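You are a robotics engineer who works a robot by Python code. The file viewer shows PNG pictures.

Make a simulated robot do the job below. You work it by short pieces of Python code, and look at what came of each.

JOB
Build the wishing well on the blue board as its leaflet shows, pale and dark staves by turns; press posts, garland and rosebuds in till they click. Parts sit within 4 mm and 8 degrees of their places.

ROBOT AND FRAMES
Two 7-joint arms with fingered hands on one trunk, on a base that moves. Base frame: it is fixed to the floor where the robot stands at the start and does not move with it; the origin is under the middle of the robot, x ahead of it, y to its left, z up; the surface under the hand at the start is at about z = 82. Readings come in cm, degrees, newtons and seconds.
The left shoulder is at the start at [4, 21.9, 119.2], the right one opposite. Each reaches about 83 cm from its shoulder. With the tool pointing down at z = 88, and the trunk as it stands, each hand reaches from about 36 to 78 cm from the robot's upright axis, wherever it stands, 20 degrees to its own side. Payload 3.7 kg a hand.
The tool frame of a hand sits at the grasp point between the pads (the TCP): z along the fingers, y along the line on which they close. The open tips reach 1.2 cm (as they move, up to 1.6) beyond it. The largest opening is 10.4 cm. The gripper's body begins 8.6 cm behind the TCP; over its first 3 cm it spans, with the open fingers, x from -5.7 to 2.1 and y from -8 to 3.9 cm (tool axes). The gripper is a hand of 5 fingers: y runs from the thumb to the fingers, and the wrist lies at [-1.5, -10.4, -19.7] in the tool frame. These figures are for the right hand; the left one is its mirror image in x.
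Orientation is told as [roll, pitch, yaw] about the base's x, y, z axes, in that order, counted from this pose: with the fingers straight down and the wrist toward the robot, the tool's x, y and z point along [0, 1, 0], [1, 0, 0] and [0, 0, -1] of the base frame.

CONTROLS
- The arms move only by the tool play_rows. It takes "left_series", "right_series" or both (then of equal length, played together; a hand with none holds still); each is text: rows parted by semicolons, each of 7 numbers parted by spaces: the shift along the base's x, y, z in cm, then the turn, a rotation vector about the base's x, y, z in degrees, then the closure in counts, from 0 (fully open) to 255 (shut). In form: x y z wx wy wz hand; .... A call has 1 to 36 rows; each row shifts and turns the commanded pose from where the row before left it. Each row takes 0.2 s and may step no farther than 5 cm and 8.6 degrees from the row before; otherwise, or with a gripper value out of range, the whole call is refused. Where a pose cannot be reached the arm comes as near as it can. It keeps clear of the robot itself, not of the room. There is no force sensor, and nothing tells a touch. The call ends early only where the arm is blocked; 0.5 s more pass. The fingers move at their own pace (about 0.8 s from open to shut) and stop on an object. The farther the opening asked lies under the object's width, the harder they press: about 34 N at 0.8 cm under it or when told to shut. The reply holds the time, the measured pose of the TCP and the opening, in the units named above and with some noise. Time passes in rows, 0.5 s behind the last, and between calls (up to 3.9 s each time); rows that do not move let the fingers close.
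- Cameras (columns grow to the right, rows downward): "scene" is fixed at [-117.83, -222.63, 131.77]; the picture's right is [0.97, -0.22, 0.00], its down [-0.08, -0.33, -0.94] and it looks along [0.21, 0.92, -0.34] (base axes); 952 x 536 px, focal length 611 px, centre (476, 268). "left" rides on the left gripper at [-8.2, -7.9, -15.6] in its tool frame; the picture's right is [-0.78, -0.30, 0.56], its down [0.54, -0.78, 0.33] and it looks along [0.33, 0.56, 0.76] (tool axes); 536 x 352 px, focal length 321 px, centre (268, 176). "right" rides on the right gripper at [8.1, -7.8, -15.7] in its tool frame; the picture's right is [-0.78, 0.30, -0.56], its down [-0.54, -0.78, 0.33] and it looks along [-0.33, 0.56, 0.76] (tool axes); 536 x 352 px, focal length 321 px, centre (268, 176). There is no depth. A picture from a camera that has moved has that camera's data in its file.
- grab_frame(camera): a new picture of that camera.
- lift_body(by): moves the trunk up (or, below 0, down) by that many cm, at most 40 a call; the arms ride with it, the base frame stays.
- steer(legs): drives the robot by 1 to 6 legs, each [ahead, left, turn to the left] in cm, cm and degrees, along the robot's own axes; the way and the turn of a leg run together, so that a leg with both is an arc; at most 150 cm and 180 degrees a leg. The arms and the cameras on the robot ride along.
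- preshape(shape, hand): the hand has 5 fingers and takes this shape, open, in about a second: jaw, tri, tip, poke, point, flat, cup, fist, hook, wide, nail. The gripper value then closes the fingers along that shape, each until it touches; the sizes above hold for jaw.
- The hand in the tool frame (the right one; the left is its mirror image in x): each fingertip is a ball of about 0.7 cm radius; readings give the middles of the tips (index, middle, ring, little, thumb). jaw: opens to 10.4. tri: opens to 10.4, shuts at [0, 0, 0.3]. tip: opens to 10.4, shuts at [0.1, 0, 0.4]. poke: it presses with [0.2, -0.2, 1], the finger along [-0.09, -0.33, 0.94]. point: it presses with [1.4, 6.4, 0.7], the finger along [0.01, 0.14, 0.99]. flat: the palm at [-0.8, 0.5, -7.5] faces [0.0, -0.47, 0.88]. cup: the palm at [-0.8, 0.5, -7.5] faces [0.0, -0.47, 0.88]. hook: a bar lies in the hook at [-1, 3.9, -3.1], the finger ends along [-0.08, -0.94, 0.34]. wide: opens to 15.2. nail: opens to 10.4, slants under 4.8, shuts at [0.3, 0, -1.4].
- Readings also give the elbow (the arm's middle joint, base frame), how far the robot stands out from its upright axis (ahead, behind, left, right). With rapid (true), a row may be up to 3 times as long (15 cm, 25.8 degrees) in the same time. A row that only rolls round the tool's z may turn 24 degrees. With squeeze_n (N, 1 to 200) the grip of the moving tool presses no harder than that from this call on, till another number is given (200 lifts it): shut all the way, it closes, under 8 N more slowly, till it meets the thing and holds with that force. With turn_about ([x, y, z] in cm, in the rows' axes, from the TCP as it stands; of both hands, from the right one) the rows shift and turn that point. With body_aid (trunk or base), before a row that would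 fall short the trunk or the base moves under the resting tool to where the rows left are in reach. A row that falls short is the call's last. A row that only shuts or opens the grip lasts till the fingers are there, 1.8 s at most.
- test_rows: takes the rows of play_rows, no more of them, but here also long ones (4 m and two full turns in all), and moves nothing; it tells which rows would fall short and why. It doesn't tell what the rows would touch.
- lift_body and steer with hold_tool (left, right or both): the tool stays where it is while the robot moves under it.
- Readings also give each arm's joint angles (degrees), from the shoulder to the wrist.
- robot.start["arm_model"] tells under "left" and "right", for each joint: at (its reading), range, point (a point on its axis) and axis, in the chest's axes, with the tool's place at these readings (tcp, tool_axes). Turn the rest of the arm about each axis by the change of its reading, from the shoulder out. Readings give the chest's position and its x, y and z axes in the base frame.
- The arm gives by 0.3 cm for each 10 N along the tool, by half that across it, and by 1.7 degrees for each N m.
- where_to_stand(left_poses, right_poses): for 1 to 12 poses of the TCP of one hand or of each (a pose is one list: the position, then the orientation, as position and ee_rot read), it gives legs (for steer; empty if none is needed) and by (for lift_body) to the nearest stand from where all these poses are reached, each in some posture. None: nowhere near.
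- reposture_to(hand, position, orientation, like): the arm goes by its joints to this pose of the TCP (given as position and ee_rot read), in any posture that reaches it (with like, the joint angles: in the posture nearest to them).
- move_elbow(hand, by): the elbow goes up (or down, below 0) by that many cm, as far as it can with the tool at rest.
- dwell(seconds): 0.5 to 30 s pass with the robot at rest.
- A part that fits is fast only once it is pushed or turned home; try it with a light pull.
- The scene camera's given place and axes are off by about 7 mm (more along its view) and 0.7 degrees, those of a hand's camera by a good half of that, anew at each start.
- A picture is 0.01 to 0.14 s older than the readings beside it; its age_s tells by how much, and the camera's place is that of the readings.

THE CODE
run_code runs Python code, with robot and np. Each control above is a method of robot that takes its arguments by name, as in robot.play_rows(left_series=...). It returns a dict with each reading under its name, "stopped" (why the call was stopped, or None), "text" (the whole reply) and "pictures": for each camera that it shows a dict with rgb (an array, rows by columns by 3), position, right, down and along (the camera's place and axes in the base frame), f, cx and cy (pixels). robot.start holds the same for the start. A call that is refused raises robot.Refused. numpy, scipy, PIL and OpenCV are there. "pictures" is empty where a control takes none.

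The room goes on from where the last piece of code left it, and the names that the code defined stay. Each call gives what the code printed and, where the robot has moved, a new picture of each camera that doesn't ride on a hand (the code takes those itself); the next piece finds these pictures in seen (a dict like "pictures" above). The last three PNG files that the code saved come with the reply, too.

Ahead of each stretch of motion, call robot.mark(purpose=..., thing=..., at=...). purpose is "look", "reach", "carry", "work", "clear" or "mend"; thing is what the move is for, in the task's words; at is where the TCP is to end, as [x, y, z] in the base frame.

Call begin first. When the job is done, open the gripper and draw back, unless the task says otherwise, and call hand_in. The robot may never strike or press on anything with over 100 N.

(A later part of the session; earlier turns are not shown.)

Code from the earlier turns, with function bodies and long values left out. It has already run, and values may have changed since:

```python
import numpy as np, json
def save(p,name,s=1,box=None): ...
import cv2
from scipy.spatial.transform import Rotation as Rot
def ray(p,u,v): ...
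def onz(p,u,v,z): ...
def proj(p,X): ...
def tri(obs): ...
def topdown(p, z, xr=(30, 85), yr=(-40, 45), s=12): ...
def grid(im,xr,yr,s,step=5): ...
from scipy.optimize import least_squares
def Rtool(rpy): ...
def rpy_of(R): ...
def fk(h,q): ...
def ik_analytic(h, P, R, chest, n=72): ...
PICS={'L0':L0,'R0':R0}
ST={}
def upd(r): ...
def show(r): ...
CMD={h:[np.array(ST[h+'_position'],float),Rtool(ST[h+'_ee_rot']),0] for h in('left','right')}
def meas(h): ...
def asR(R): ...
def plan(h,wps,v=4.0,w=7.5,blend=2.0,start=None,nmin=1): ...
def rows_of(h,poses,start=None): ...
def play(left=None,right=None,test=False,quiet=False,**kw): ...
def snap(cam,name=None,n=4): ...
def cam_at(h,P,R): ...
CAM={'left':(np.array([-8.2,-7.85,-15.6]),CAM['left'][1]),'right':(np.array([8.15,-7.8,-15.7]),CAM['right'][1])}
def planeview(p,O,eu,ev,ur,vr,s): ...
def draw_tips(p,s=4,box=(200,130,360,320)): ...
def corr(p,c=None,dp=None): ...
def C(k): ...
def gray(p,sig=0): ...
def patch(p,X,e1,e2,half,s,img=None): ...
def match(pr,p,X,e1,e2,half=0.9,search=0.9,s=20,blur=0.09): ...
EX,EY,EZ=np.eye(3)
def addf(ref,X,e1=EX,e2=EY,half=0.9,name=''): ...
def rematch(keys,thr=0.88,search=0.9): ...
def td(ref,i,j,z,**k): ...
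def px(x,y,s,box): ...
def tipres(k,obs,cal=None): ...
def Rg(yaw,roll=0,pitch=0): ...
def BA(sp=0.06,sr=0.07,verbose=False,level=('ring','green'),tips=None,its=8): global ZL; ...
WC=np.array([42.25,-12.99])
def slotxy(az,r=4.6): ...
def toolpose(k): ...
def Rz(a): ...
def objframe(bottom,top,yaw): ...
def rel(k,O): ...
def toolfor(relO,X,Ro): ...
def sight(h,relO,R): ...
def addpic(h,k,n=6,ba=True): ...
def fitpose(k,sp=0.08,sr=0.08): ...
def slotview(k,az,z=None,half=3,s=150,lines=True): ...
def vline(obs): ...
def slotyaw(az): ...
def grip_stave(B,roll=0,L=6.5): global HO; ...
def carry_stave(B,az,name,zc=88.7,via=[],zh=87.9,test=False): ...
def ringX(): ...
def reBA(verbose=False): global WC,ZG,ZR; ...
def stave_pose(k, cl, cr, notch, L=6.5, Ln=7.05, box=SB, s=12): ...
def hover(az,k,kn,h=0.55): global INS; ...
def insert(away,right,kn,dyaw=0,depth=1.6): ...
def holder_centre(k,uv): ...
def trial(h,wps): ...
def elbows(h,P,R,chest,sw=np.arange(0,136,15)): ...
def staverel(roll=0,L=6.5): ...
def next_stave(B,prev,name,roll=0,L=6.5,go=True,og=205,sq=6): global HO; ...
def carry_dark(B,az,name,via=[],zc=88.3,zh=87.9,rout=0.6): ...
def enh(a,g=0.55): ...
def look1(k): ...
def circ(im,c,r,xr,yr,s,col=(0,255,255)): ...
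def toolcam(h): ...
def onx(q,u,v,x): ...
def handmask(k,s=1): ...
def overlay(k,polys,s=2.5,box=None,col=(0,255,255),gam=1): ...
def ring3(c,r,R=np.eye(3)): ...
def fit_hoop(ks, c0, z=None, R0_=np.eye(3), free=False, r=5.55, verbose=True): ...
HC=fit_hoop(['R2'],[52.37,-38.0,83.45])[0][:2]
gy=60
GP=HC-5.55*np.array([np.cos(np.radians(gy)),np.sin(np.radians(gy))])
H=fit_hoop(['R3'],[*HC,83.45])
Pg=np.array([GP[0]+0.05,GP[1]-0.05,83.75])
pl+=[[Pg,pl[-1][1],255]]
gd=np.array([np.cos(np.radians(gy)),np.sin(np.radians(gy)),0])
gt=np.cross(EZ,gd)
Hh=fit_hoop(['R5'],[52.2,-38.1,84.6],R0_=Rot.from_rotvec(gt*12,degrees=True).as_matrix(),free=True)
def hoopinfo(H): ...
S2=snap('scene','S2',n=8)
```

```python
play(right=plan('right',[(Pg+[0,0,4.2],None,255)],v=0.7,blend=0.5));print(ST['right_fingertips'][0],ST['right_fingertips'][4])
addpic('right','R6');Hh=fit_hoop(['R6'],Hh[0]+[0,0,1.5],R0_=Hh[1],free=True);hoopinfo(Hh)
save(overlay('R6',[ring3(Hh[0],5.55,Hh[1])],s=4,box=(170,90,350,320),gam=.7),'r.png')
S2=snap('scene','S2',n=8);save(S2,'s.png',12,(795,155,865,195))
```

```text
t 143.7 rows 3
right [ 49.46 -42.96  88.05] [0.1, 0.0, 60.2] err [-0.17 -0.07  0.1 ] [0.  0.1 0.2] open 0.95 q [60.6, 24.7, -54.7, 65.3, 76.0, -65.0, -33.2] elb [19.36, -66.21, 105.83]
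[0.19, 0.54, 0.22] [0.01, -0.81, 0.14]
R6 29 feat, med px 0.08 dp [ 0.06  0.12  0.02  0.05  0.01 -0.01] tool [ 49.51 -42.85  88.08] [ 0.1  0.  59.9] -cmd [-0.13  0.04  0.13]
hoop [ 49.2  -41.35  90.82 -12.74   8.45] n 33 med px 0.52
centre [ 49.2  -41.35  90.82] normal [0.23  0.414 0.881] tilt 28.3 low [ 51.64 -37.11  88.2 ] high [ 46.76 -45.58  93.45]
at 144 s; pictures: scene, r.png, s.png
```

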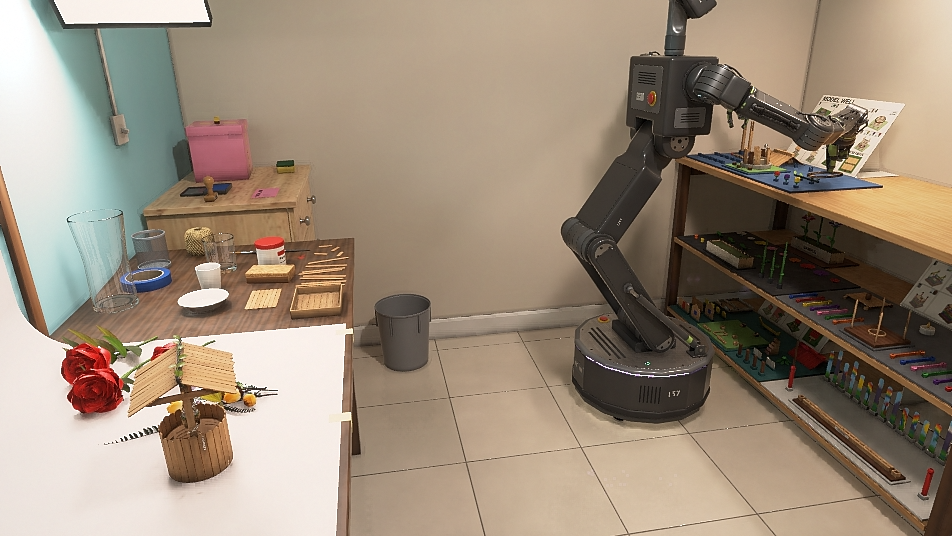

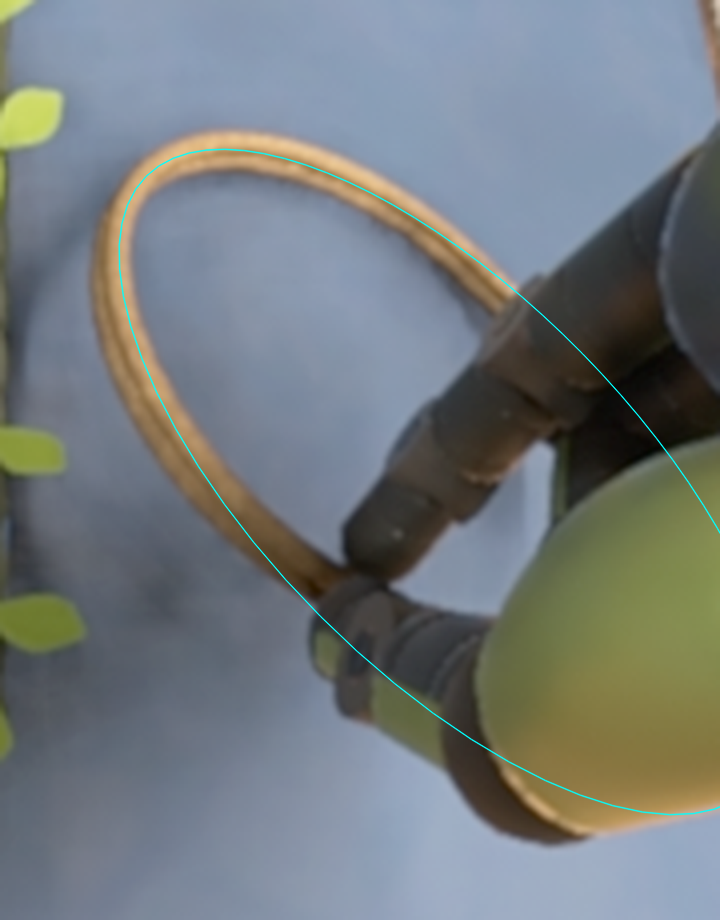

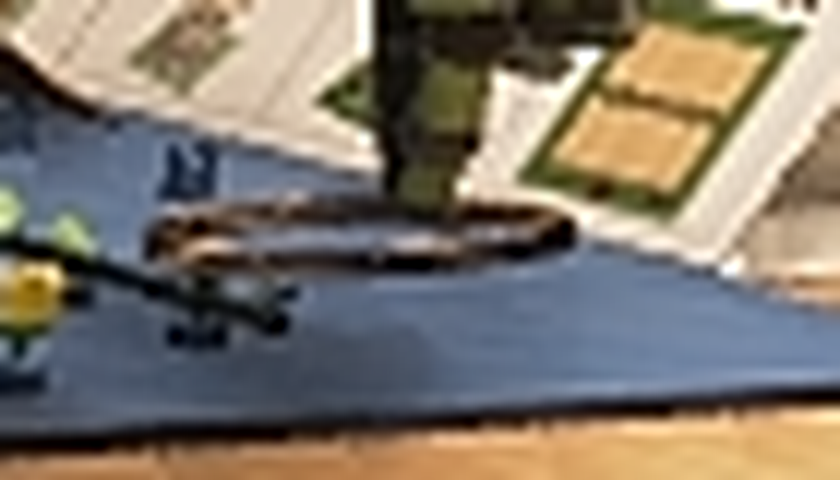

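```python
robot.mark(purpose='mend',thing='hoop (droops in the pinch): lay it down and grip anew',at=[HC[0],HC[1],88])
Pd=Pg+[0.4,0.7,0.2]
pl=plan('right',[(Pd+[0,0,0.8],None,255),(Pd,None,255,0.6)],v=1.3,blend=0.5);pl+=[[Pd,pl[-1][1],205]]
pl+=plan('right',[(Pd+[0,0,2],None,205,2),([HC[0],HC[1],89],Rg(75),150)],start=pl[-1],blend=1)
play(right=pl)
r=upd(robot.preshape(shape='wide',hand='right'));print(r['right_fingertips'],r['right_opening']);CMD['right'][2]=0
r=upd(robot.steer(legs=[[6.5,3,0]],hold_tool='both'));show(r);print(r['stands out'],r['robot x, y, heading'],r['chest position'])
upd(robot.dwell(seconds=0.5))
addpic('right','R7');addpic('left','L42');H=fit_hoop(['R7'],[*HC,83.45]);save(overlay('R7',[ring3(H[0],5.55)]),'r.png')
```

```text
t 146.9 rows 10
right [ 52.33 -38.13  89.13] [-0.1, -0.2, 75.1] err [-0.03 -0.1   0.13] [ 0.2 -0.1  0.1] open 4.38 q [69.4, 9.7, -54.4, 38.6, 83.8, -70.6, -58.5] elb [22.71, -58.19, 108.93]
[[0.67, 8.08, -1.4], [-1.12, 7.73, -1.16], [-2.95, 7.43, -1.15], [-4.59, 6.95, -2.94], [-0.14, -8.28, -1.44]] 15.12
t 150.3 stopped None
left [43.28, 2.72, 97.93] [-0.3, -0.3, -45.7] open 2.78 q [109.0, 73.7, -115.6, 101.5, 109.6, -47.2, -26.3] elb [10.29, 22.46, 121.94]
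right [52.25, -38.12, 89.01] [-0.1, -0.1, 75.0] open 15.17 q [60.2, 25.3, -54.9, 69.8, 82.3, -70.8, -44.0] elb [25.59, -63.58, 105.73]
[64.1, 32.2, 58.8, 41.8] [-4.0, -29.32, -0.0] [-4.25, -29.25, 119.23]
R7 49 feat, med px 0.08 dp [-0.01 -0.03  0.02  0.12  0.05 -0.01] tool [ 52.34 -38.01  89.25] [-0.2 -0.3 74.9] -cmd [-0.02  0.02  0.25]
L42 68 feat, med px 0.04 dp [-0.04  0.01  0.09 -0.03 -0.05 -0.06] tool [43.17  2.84 98.05] [ -0.4  -0.2 -45.7] -cmd [ 0.17 -0.16  0.05]
hoop [ 51.   -39.71  83.45   0.     0.  ] n 21 med px 0.47
at 151 s; pictures: scene, r.png
```

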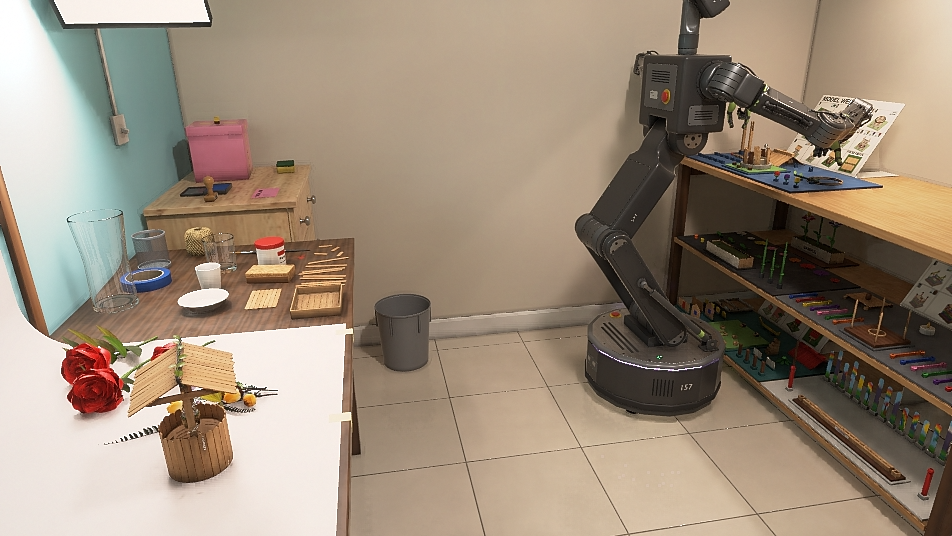

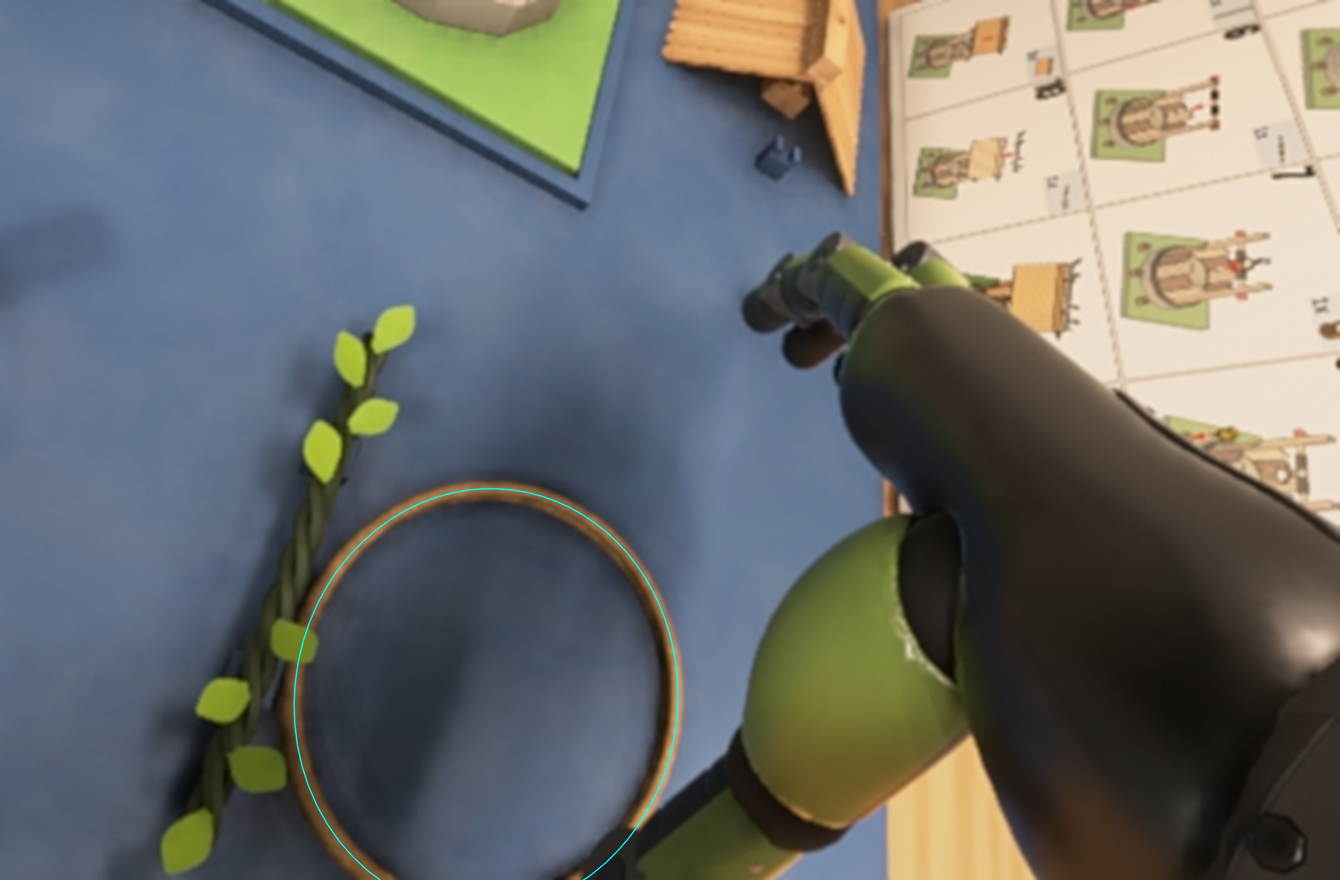

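```python
xr=(40,60);yr=(-49,-29);s=36
save(np.hstack([grid(topdown(C(k),84.3,xr,yr,s),xr,yr,s,1) for k in('R3','R7')]),'l.png')
xr=(28,70);yr=(-52,-22);s=22
save(grid(topdown(C('R1'),82.8,xr,yr,s),xr,yr,s,2),'s.png')
H=fit_hoop(['R7'],[51,-39.7,83.45]);HC=H[0][:2]
for k,h in(('R7','right'),('L42','left')): print(toolpose(k)[0]-CMD[h][0])
```

```text
hoop [ 50.98 -39.75  83.45   0.     0.  ] n 53 med px 0.34
[-0.0178021   0.01943011  0.25471484]
[ 0.17295564 -0.15929027  0.05007293]
at 151 s; pictures: l.png, s.png
```

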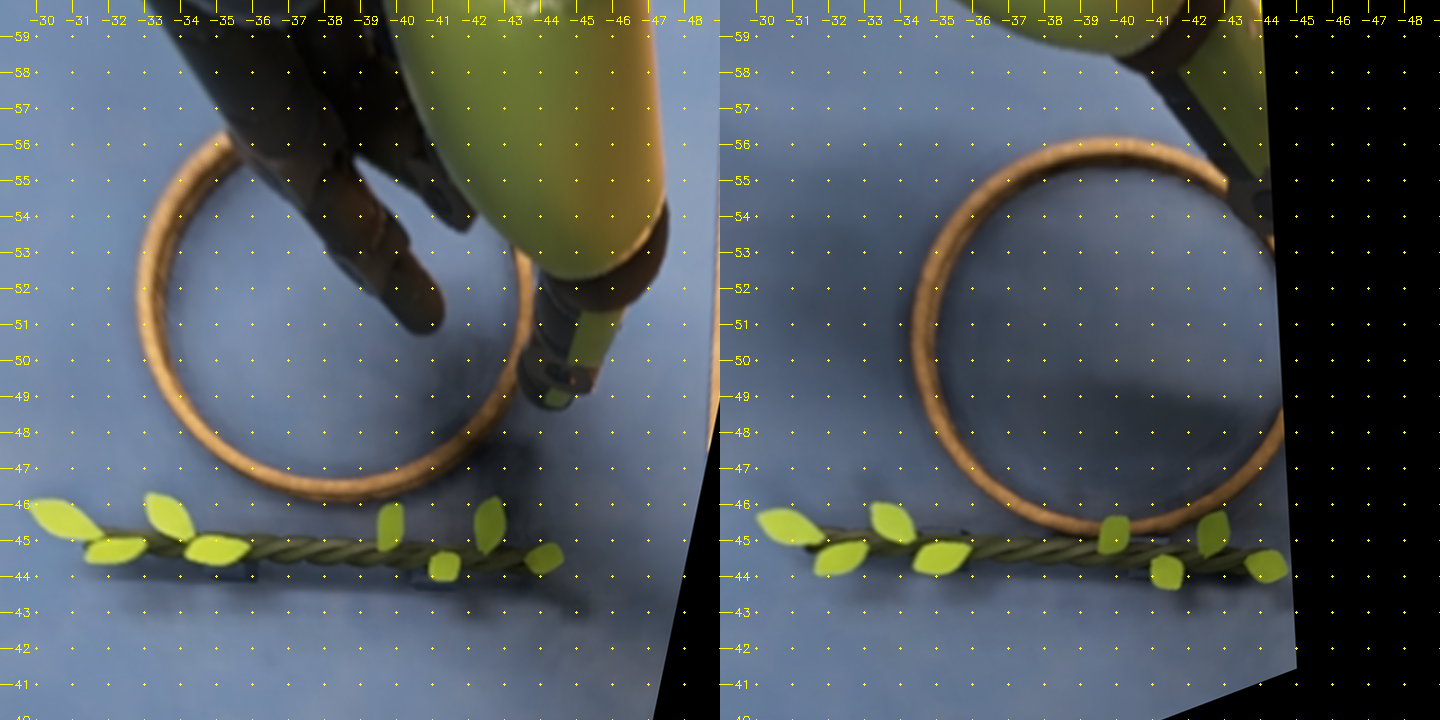

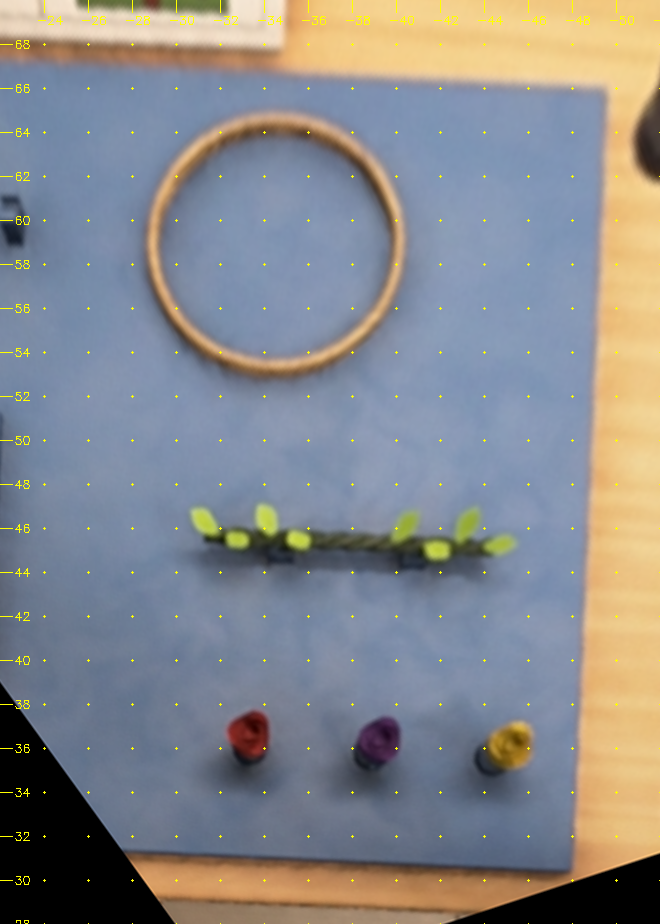

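```python
robot.mark(purpose='reach',thing='hoop',at=[HC[0],HC[1],83.5])
Rw=Rg(87.6);Pw=np.array([*HC,0])+Rw@[0.15,0,0]
play(right=plan('right',[(Pw+[0,0,85.5],Rw,38)],v=2.5,blend=1))
r=upd(robot.dwell(seconds=0.5));print(r['right_fingertips'],r['right_opening'])
addpic('right','R8');H=fit_hoop(['R8'],[*HC,83.45]);save(overlay('R8',[ring3(H[0],5.55)],gam=.7),'r.png')
S2=snap('scene','S2',n=8);save(S2,'s.png',10,(790,130,880,195))
```

```text
t 151.9 rows 3
right [ 50.8  -39.8   85.65] [-0.2, -0.6, 87.6] err [-0.03 -0.06  0.15] [ 0.6 -0.2 -0. ] open 13.11 q [57.9, 24.9, -54.4, 64.4, 87.8, -74.8, -62.2] elb [25.0, -63.17, 104.42]
[[0.63, 7.07, -0.49], [-1.12, 7.24, -0.34], [-2.77, 7.18, -0.82], [-4.29, 6.91, -2.92], [-0.07, -7.39, -0.63]] 12.86
R8 44 feat, med px 0.08 dp [-0.02 -0.06  0.02  0.11 -0.06  0.07] tool [ 50.8  -39.76  85.8 ] [-0.2 -0.5 87.6] -cmd [-0.03 -0.01  0.3 ]
hoop [ 50.99 -39.76  83.45   0.     0.  ] n 48 med px 0.33
at 152 s; pictures: scene, r.png, s.png
```

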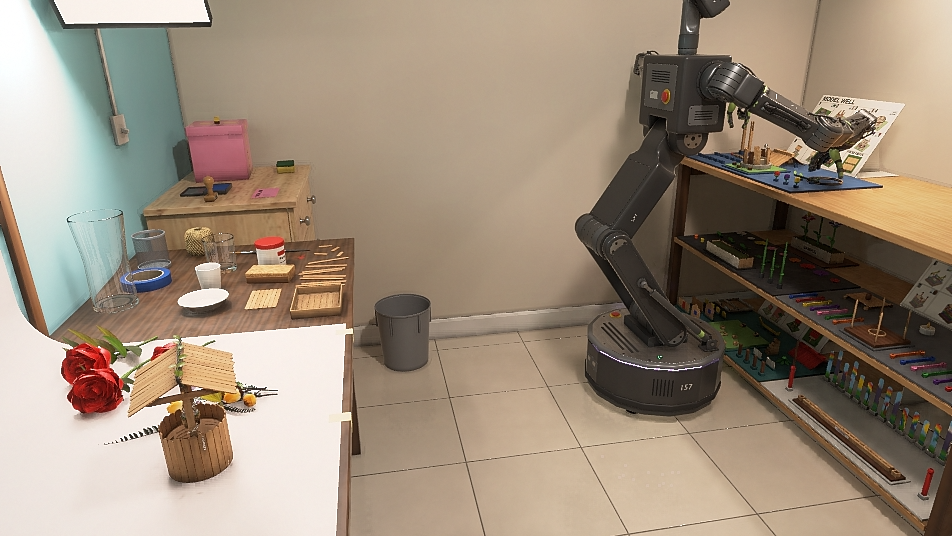

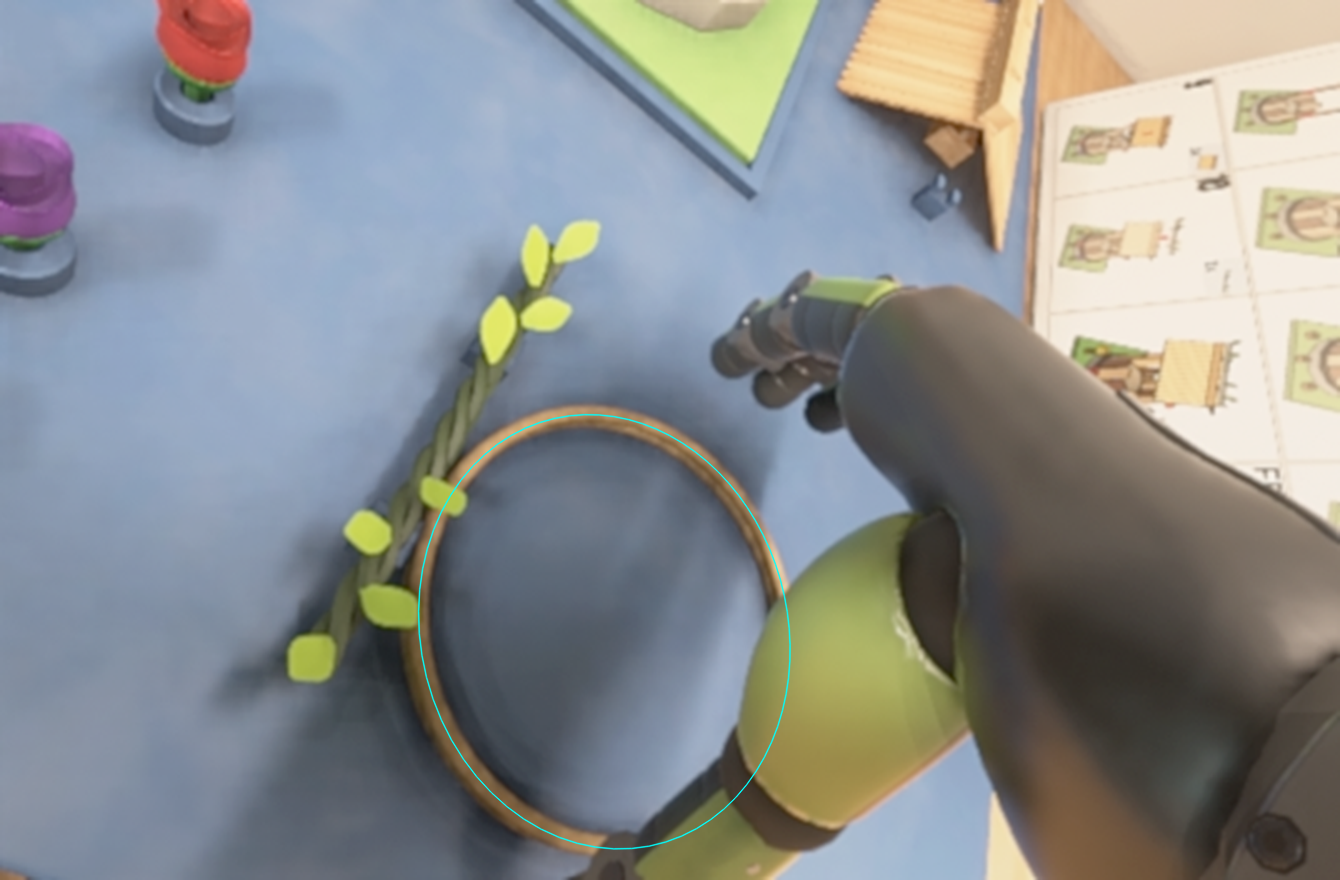

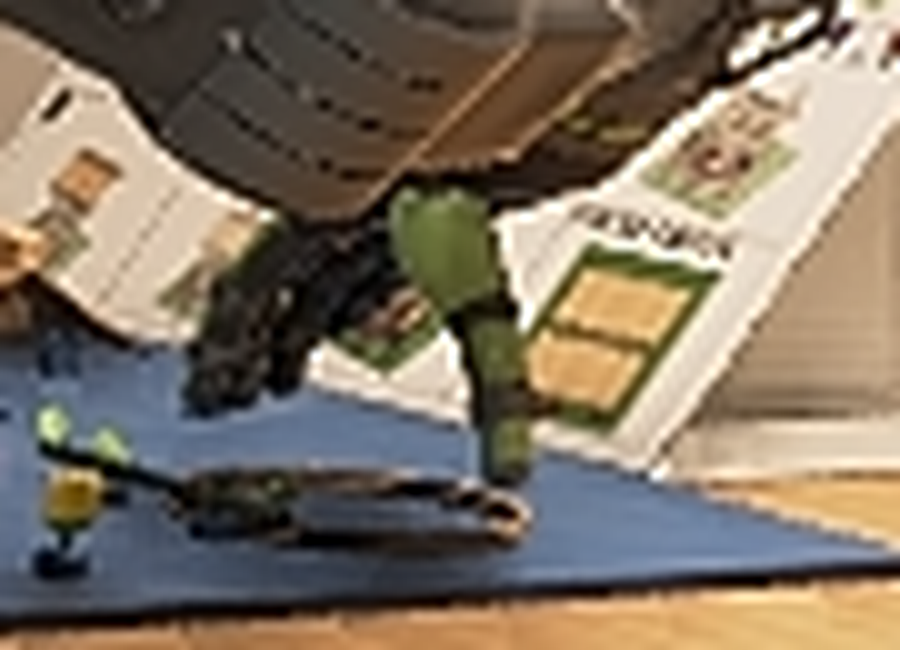

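```python
Pg=Pw+[0.03,0.12,83.0]
pl=plan('right',[(Pg+[0,0,0.6],None,38),(Pg,None,42,0.5)],v=1.5,blend=0.5);pl+=[[Pg,Rw,255]]
play(right=pl,squeeze_n=7);print(ST['right_fingertips'])
addpic('right','R9');save(overlay('R9',[ring3([*HC,83.45],5.55)],gam=.7),'l.png')
```

```text
t 154.1 rows 4
right [ 50.88 -39.51  83.48] [-0.3, -0.8, 87.7] err [0.02 0.11 0.48] [ 0.8 -0.3  0.1] open 11.6 q [56.2, 23.6, -54.4, 61.4, 87.4, -73.0, -65.1] elb [24.98, -62.16, 103.75]
[[0.6, 6.2, 0.08], [-1.09, 6.86, -0.08], [-2.71, 6.23, -0.11], [-4.34, 5.96, -2.11], [-0.03, -6.71, -0.15]]
R9 36 feat, med px 0.08 dp [-0.01 -0.09  0.01  0.   -0.03 -0.  ] tool [ 50.82 -39.5   83.47] [-0.4 -0.9 87.5] -cmd [-0.04  0.12  0.47]
at 154 s; pictures: scene, l.png
```

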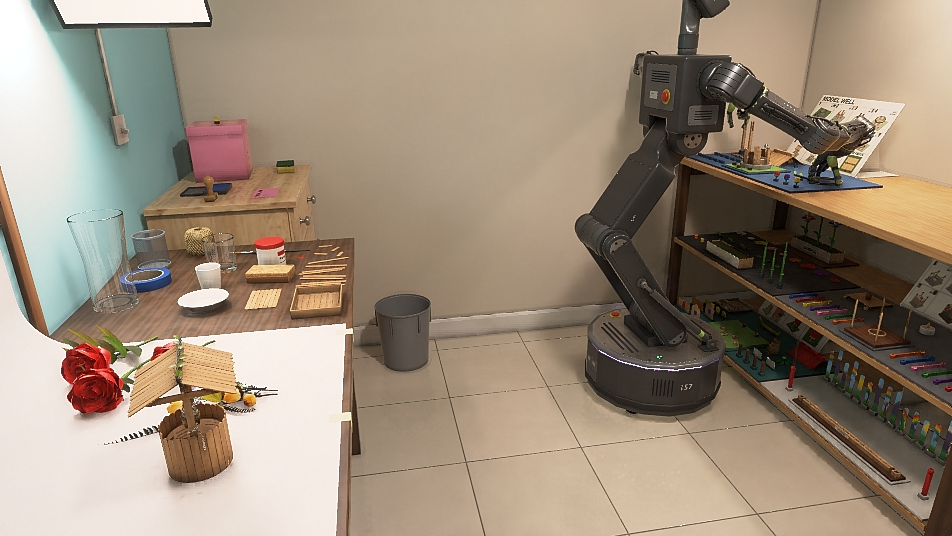

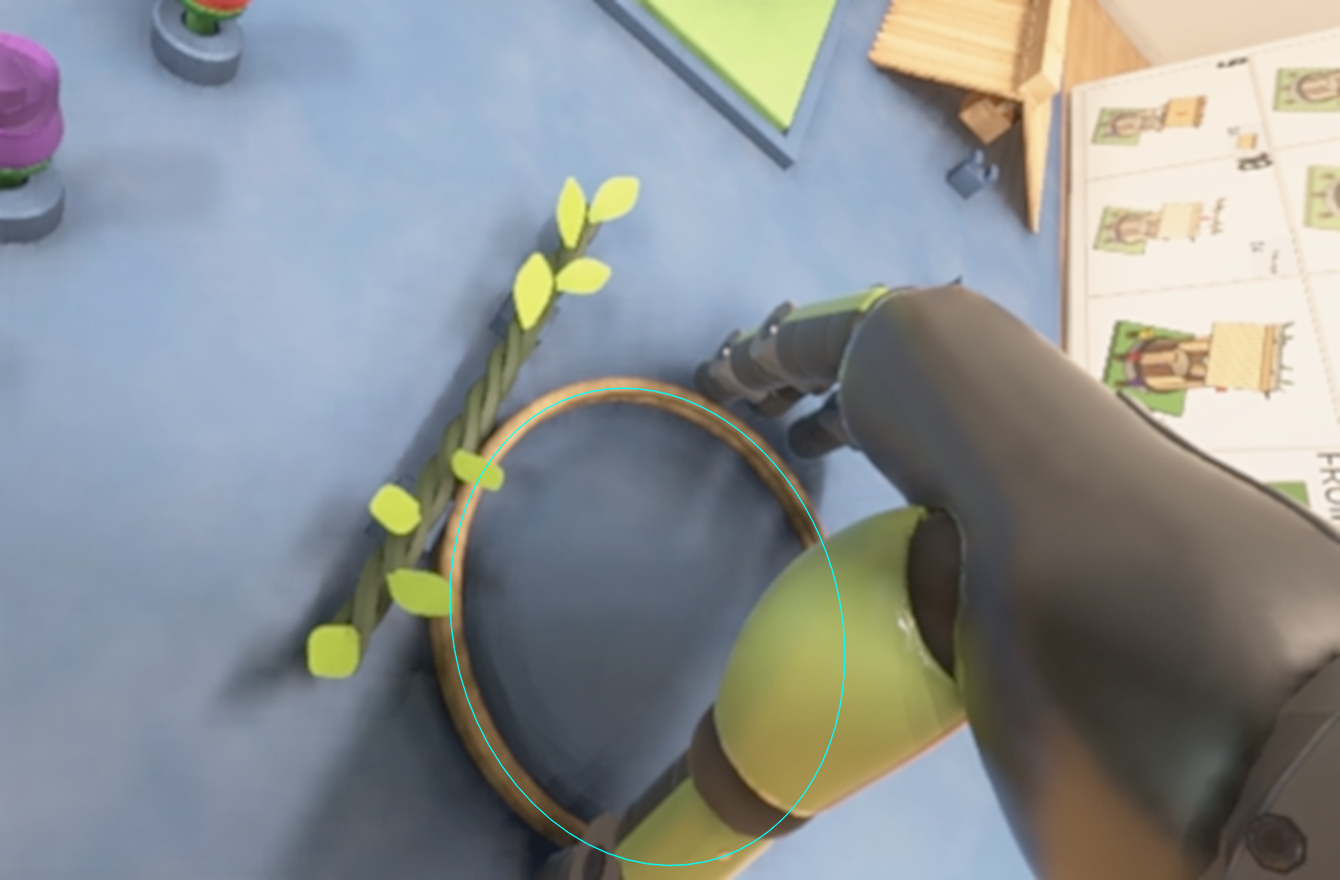

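```python
robot.mark(purpose='carry',thing='hoop',at=[WC[0],WC[1],86.5])
pl=plan('right',[(Pg+[0.1,0,0.45],None,255,0.3),(Pg+[1.2,0,0.7],None,255,0.5)],blend=0.5)
play(right=pl);print(ST['right_fingertips'])
addpic('right','R10');H=fit_hoop(['R10'],[HC[0]+1.2,HC[1],83.7]);save(overlay('R10',[ring3(H[0],5.55)],gam=.7),'l.png')
```

```text
t 156.1 rows 5
right [ 52.12 -39.72  83.9 ] [-0.2, -0.6, 87.7] err [ 0.06 -0.1   0.2 ] [ 0.6 -0.2  0.1] open 11.11 q [58.3, 21.6, -54.2, 56.7, 87.5, -74.2, -67.2] elb [25.53, -61.34, 104.47]
[[0.58, 6.1, 0.2], [-1.04, 6.15, 0.33], [-2.82, 5.47, -0.03], [-4.34, 5.38, -1.7], [0.11, -6.39, -0.12]]
R10 43 feat, med px 0.08 dp [ 0.01 -0.02  0.02  0.01 -0.05  0.01] tool [ 52.1  -39.72  83.97] [-0.2 -0.6 87.5] -cmd [ 0.04 -0.1   0.27]
hoop [ 52.2  -39.94  83.7    0.     0.  ] n 40 med px 0.67
at 156 s; pictures: scene, l.png
```

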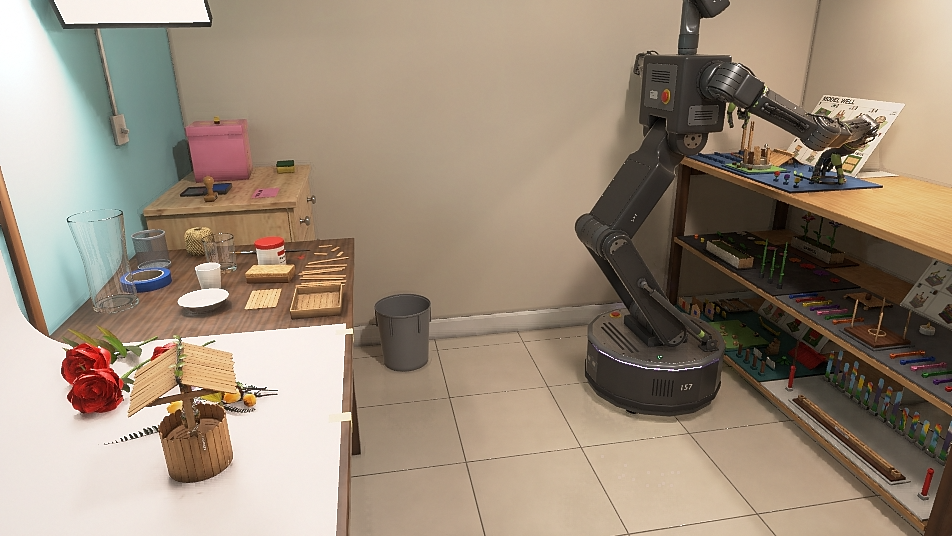

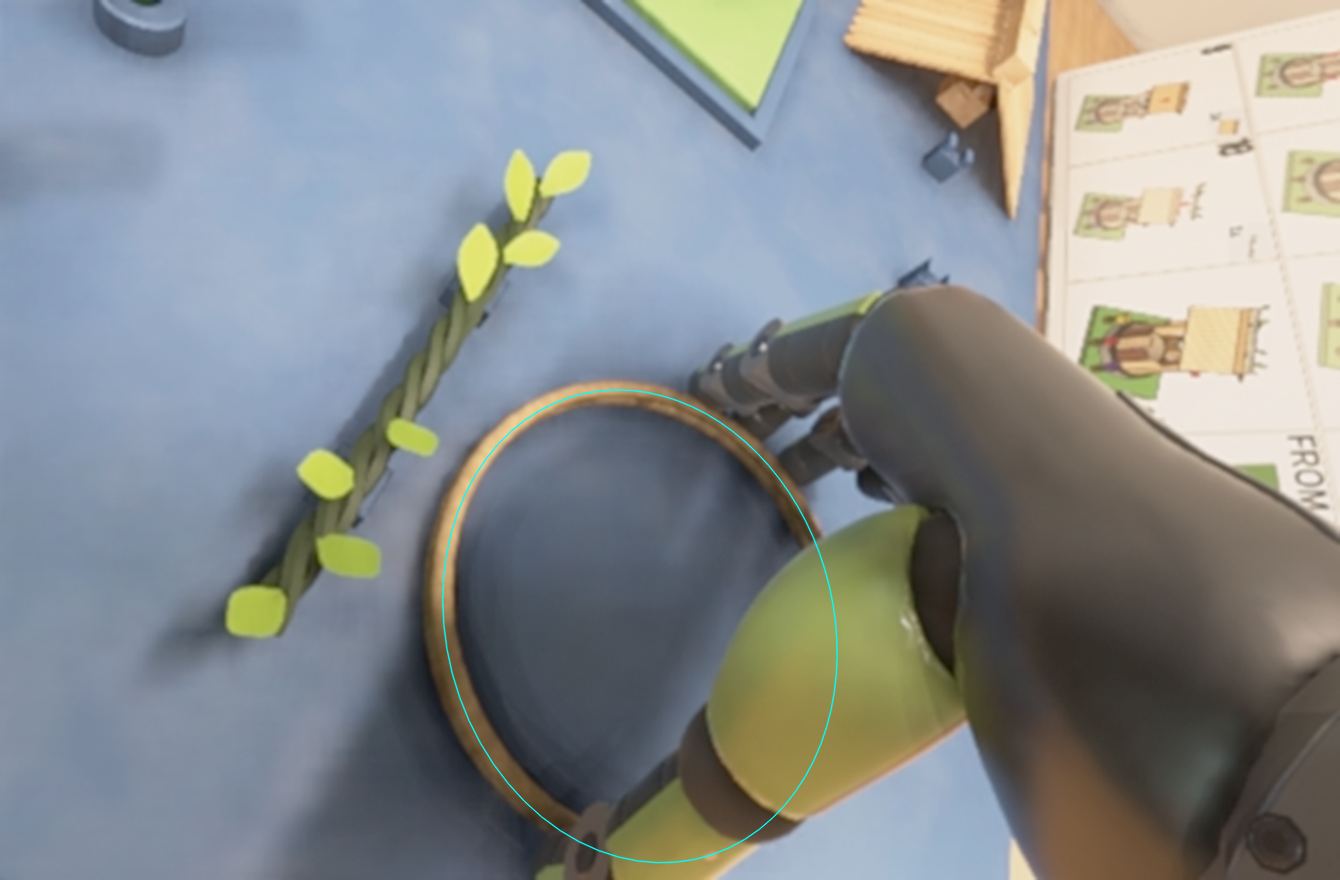

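```python
pl=plan('right',[(Pg+[1.4,0,2],None,255,0.8),(Pg+[1.4,0.5,5],None,255,1.5)],blend=1)
play(right=pl);print(ST['right_fingertips'])
addpic('right','R11');P,R=toolpose('R11');H=fit_hoop(['R11'],P+R@[-0.15,-0.15,0.1],free=True);hoopinfo(H);save(overlay('R11',[ring3(H[0],5.55,H[1])],gam=.7),'l.png')
S2=snap('scene','S2',n=8);save(S2,'s.png',10,(790,130,880,195))
```

```text
t 157.6 rows 5
right [ 52.17 -39.06  87.96] [0.0, -0.3, 87.7] err [-0.09  0.06 -0.04] [ 0.3 -0.   0.1] open 11.18 q [61.2, 22.2, -53.4, 60.4, 87.3, -77.4, -62.2] elb [26.4, -61.91, 105.88]
[[0.62, 5.97, 0.12], [-1.04, 6.15, 0.33], [-2.7, 5.48, 0.1], [-4.34, 5.38, -1.7], [0.0, -6.43, -0.13]]
R11 46 feat, med px 0.08 dp [ 0.01 -0.09 -0.05  0.01  0.01  0.03] tool [ 52.35 -38.97  88.05] [-0.2 -0.4 87.6] -cmd [0.09 0.15 0.05]
hoop [ 52.35 -39.36  88.03  -2.97  -0.29] n 44 med px 0.17
centre [ 52.35 -39.36  88.03] normal [-0.005  0.052  0.999] tilt 3.0 low [ 51.87 -33.84  87.74] high [ 52.84 -44.88  88.32]
at 158 s; pictures: scene, l.png, s.png
```

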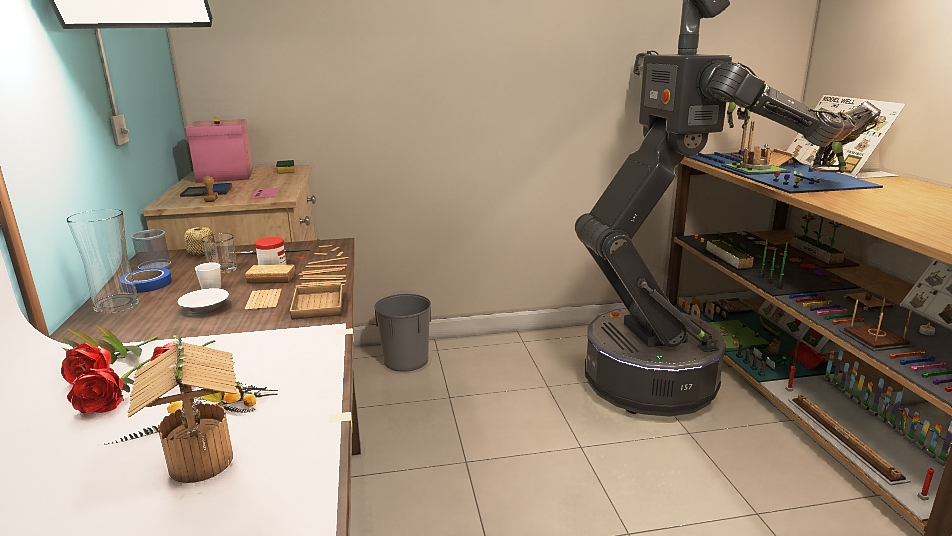

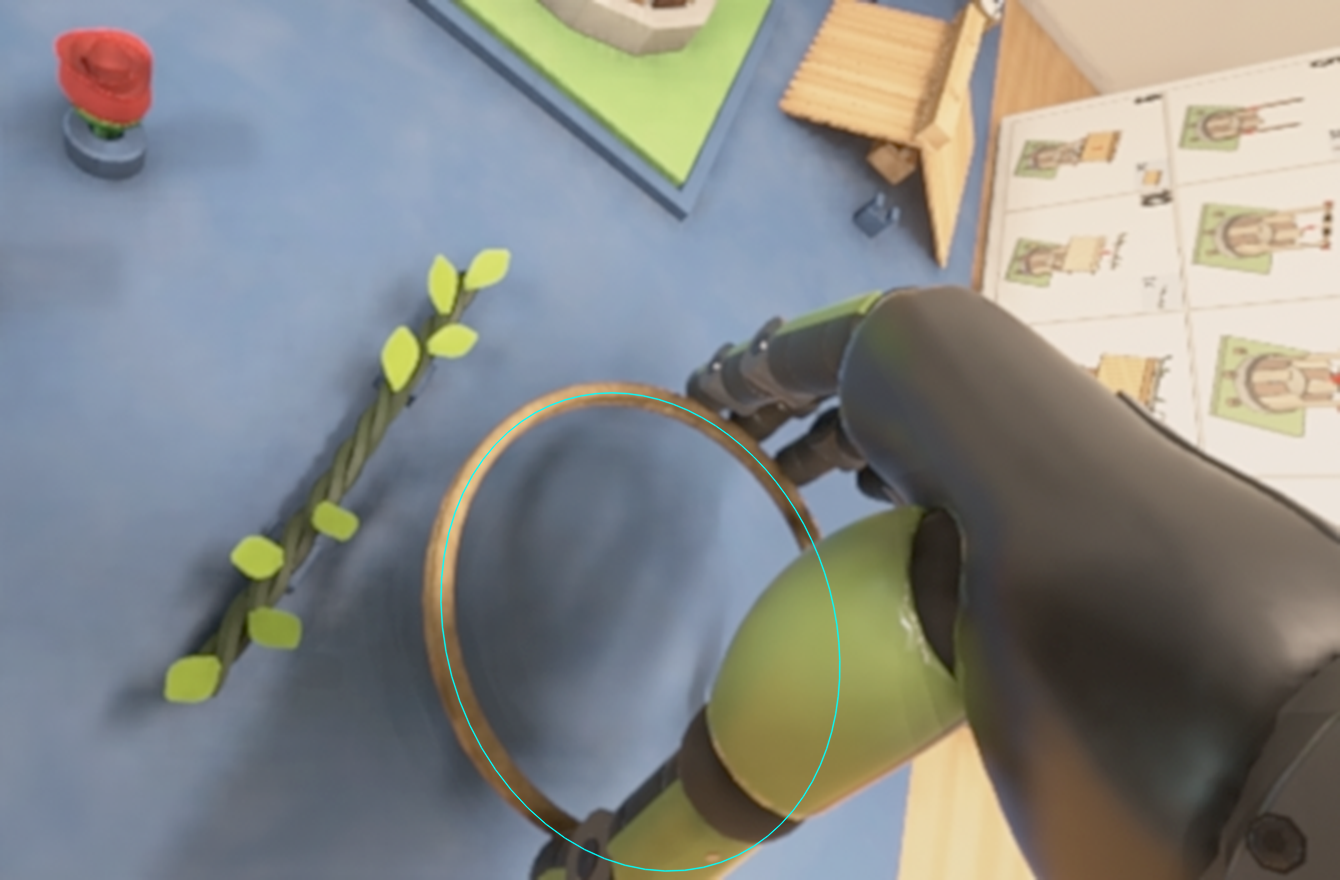

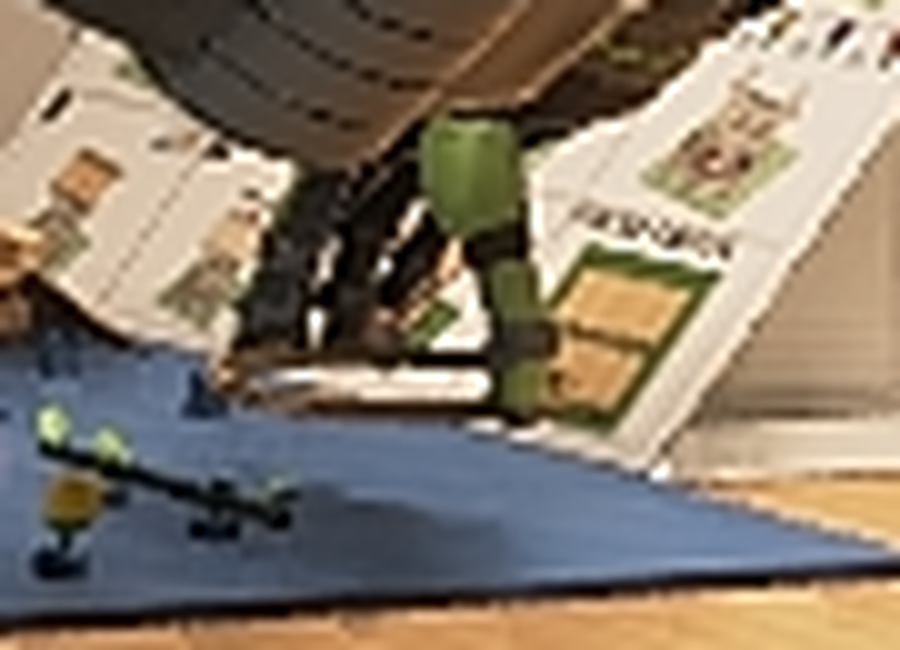

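```python
hrel=np.array([-0.05,-0.27,0.1]);Rw2=Rg(87.6,0,-1.0)
Ph=np.array([*WC,92.7])-Rw2@hrel
pl=plan('right',[([51,-33,93.2],Rw2,255,3),(Ph+[0.5,-1.5,0.5],None,255,3.5),(Ph,None,255,1.2)],blend=1.5)
play(right=pl);upd(robot.dwell(seconds=0.5));print(ST['right_fingertips'])
addpic('right','R12');addpic('left','L43');P,R=toolpose('R12')
H=fit_hoop(['R12'],P+R@hrel,free=True);hoopinfo(H)
save(overlay('R12',[ring3(H[0],5.55,H[1])],gam=.8),'r.png');save(overlay('L43',[ring3(H[0],5.55,H[1])],s=5,box=(280,0,536,190),gam=.8),'l.png')
```

```text
t 161.0 rows 11
right [ 42.46 -12.48  92.86] [-0.2, -1.3, 87.8] err [0.08 0.03 0.06] [ 0.3 -0.2  0.2] open 11.11 q [66.2, -1.3, -66.7, 70.7, 74.7, -67.4, -25.8] elb [28.81, -48.66, 107.28]
[[0.62, 5.97, 0.12], [-1.04, 6.15, 0.33], [-2.74, 5.51, 0.02], [-4.34, 5.38, -1.7], [0.09, -6.52, -0.2]]
R12 6 feat, med px 0.31 dp [ 0.05  0.01 -0.01 -0.01 -0.02 -0.06] tool [ 42.59 -12.53  92.93] [-0.3 -1.3 87.6] -cmd [ 0.21 -0.02  0.13]
L43 65 feat, med px 0.04 dp [-0.01  0.01  0.11 -0.04 -0.02 -0.04] tool [43.2   2.85 98.06] [ -0.4  -0.2 -45.7] -cmd [ 0.2  -0.15  0.06]
hoop [ 42.69 -12.76  92.56  -2.31  -4.98] n 43 med px 0.23
centre [ 42.69 -12.76  92.56] normal [-0.087  0.04   0.995] tilt 5.5 low [ 37.68 -10.43  92.03] high [ 47.7  -15.1   93.09]
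at 162 s; pictures: scene, r.png, l.png
```

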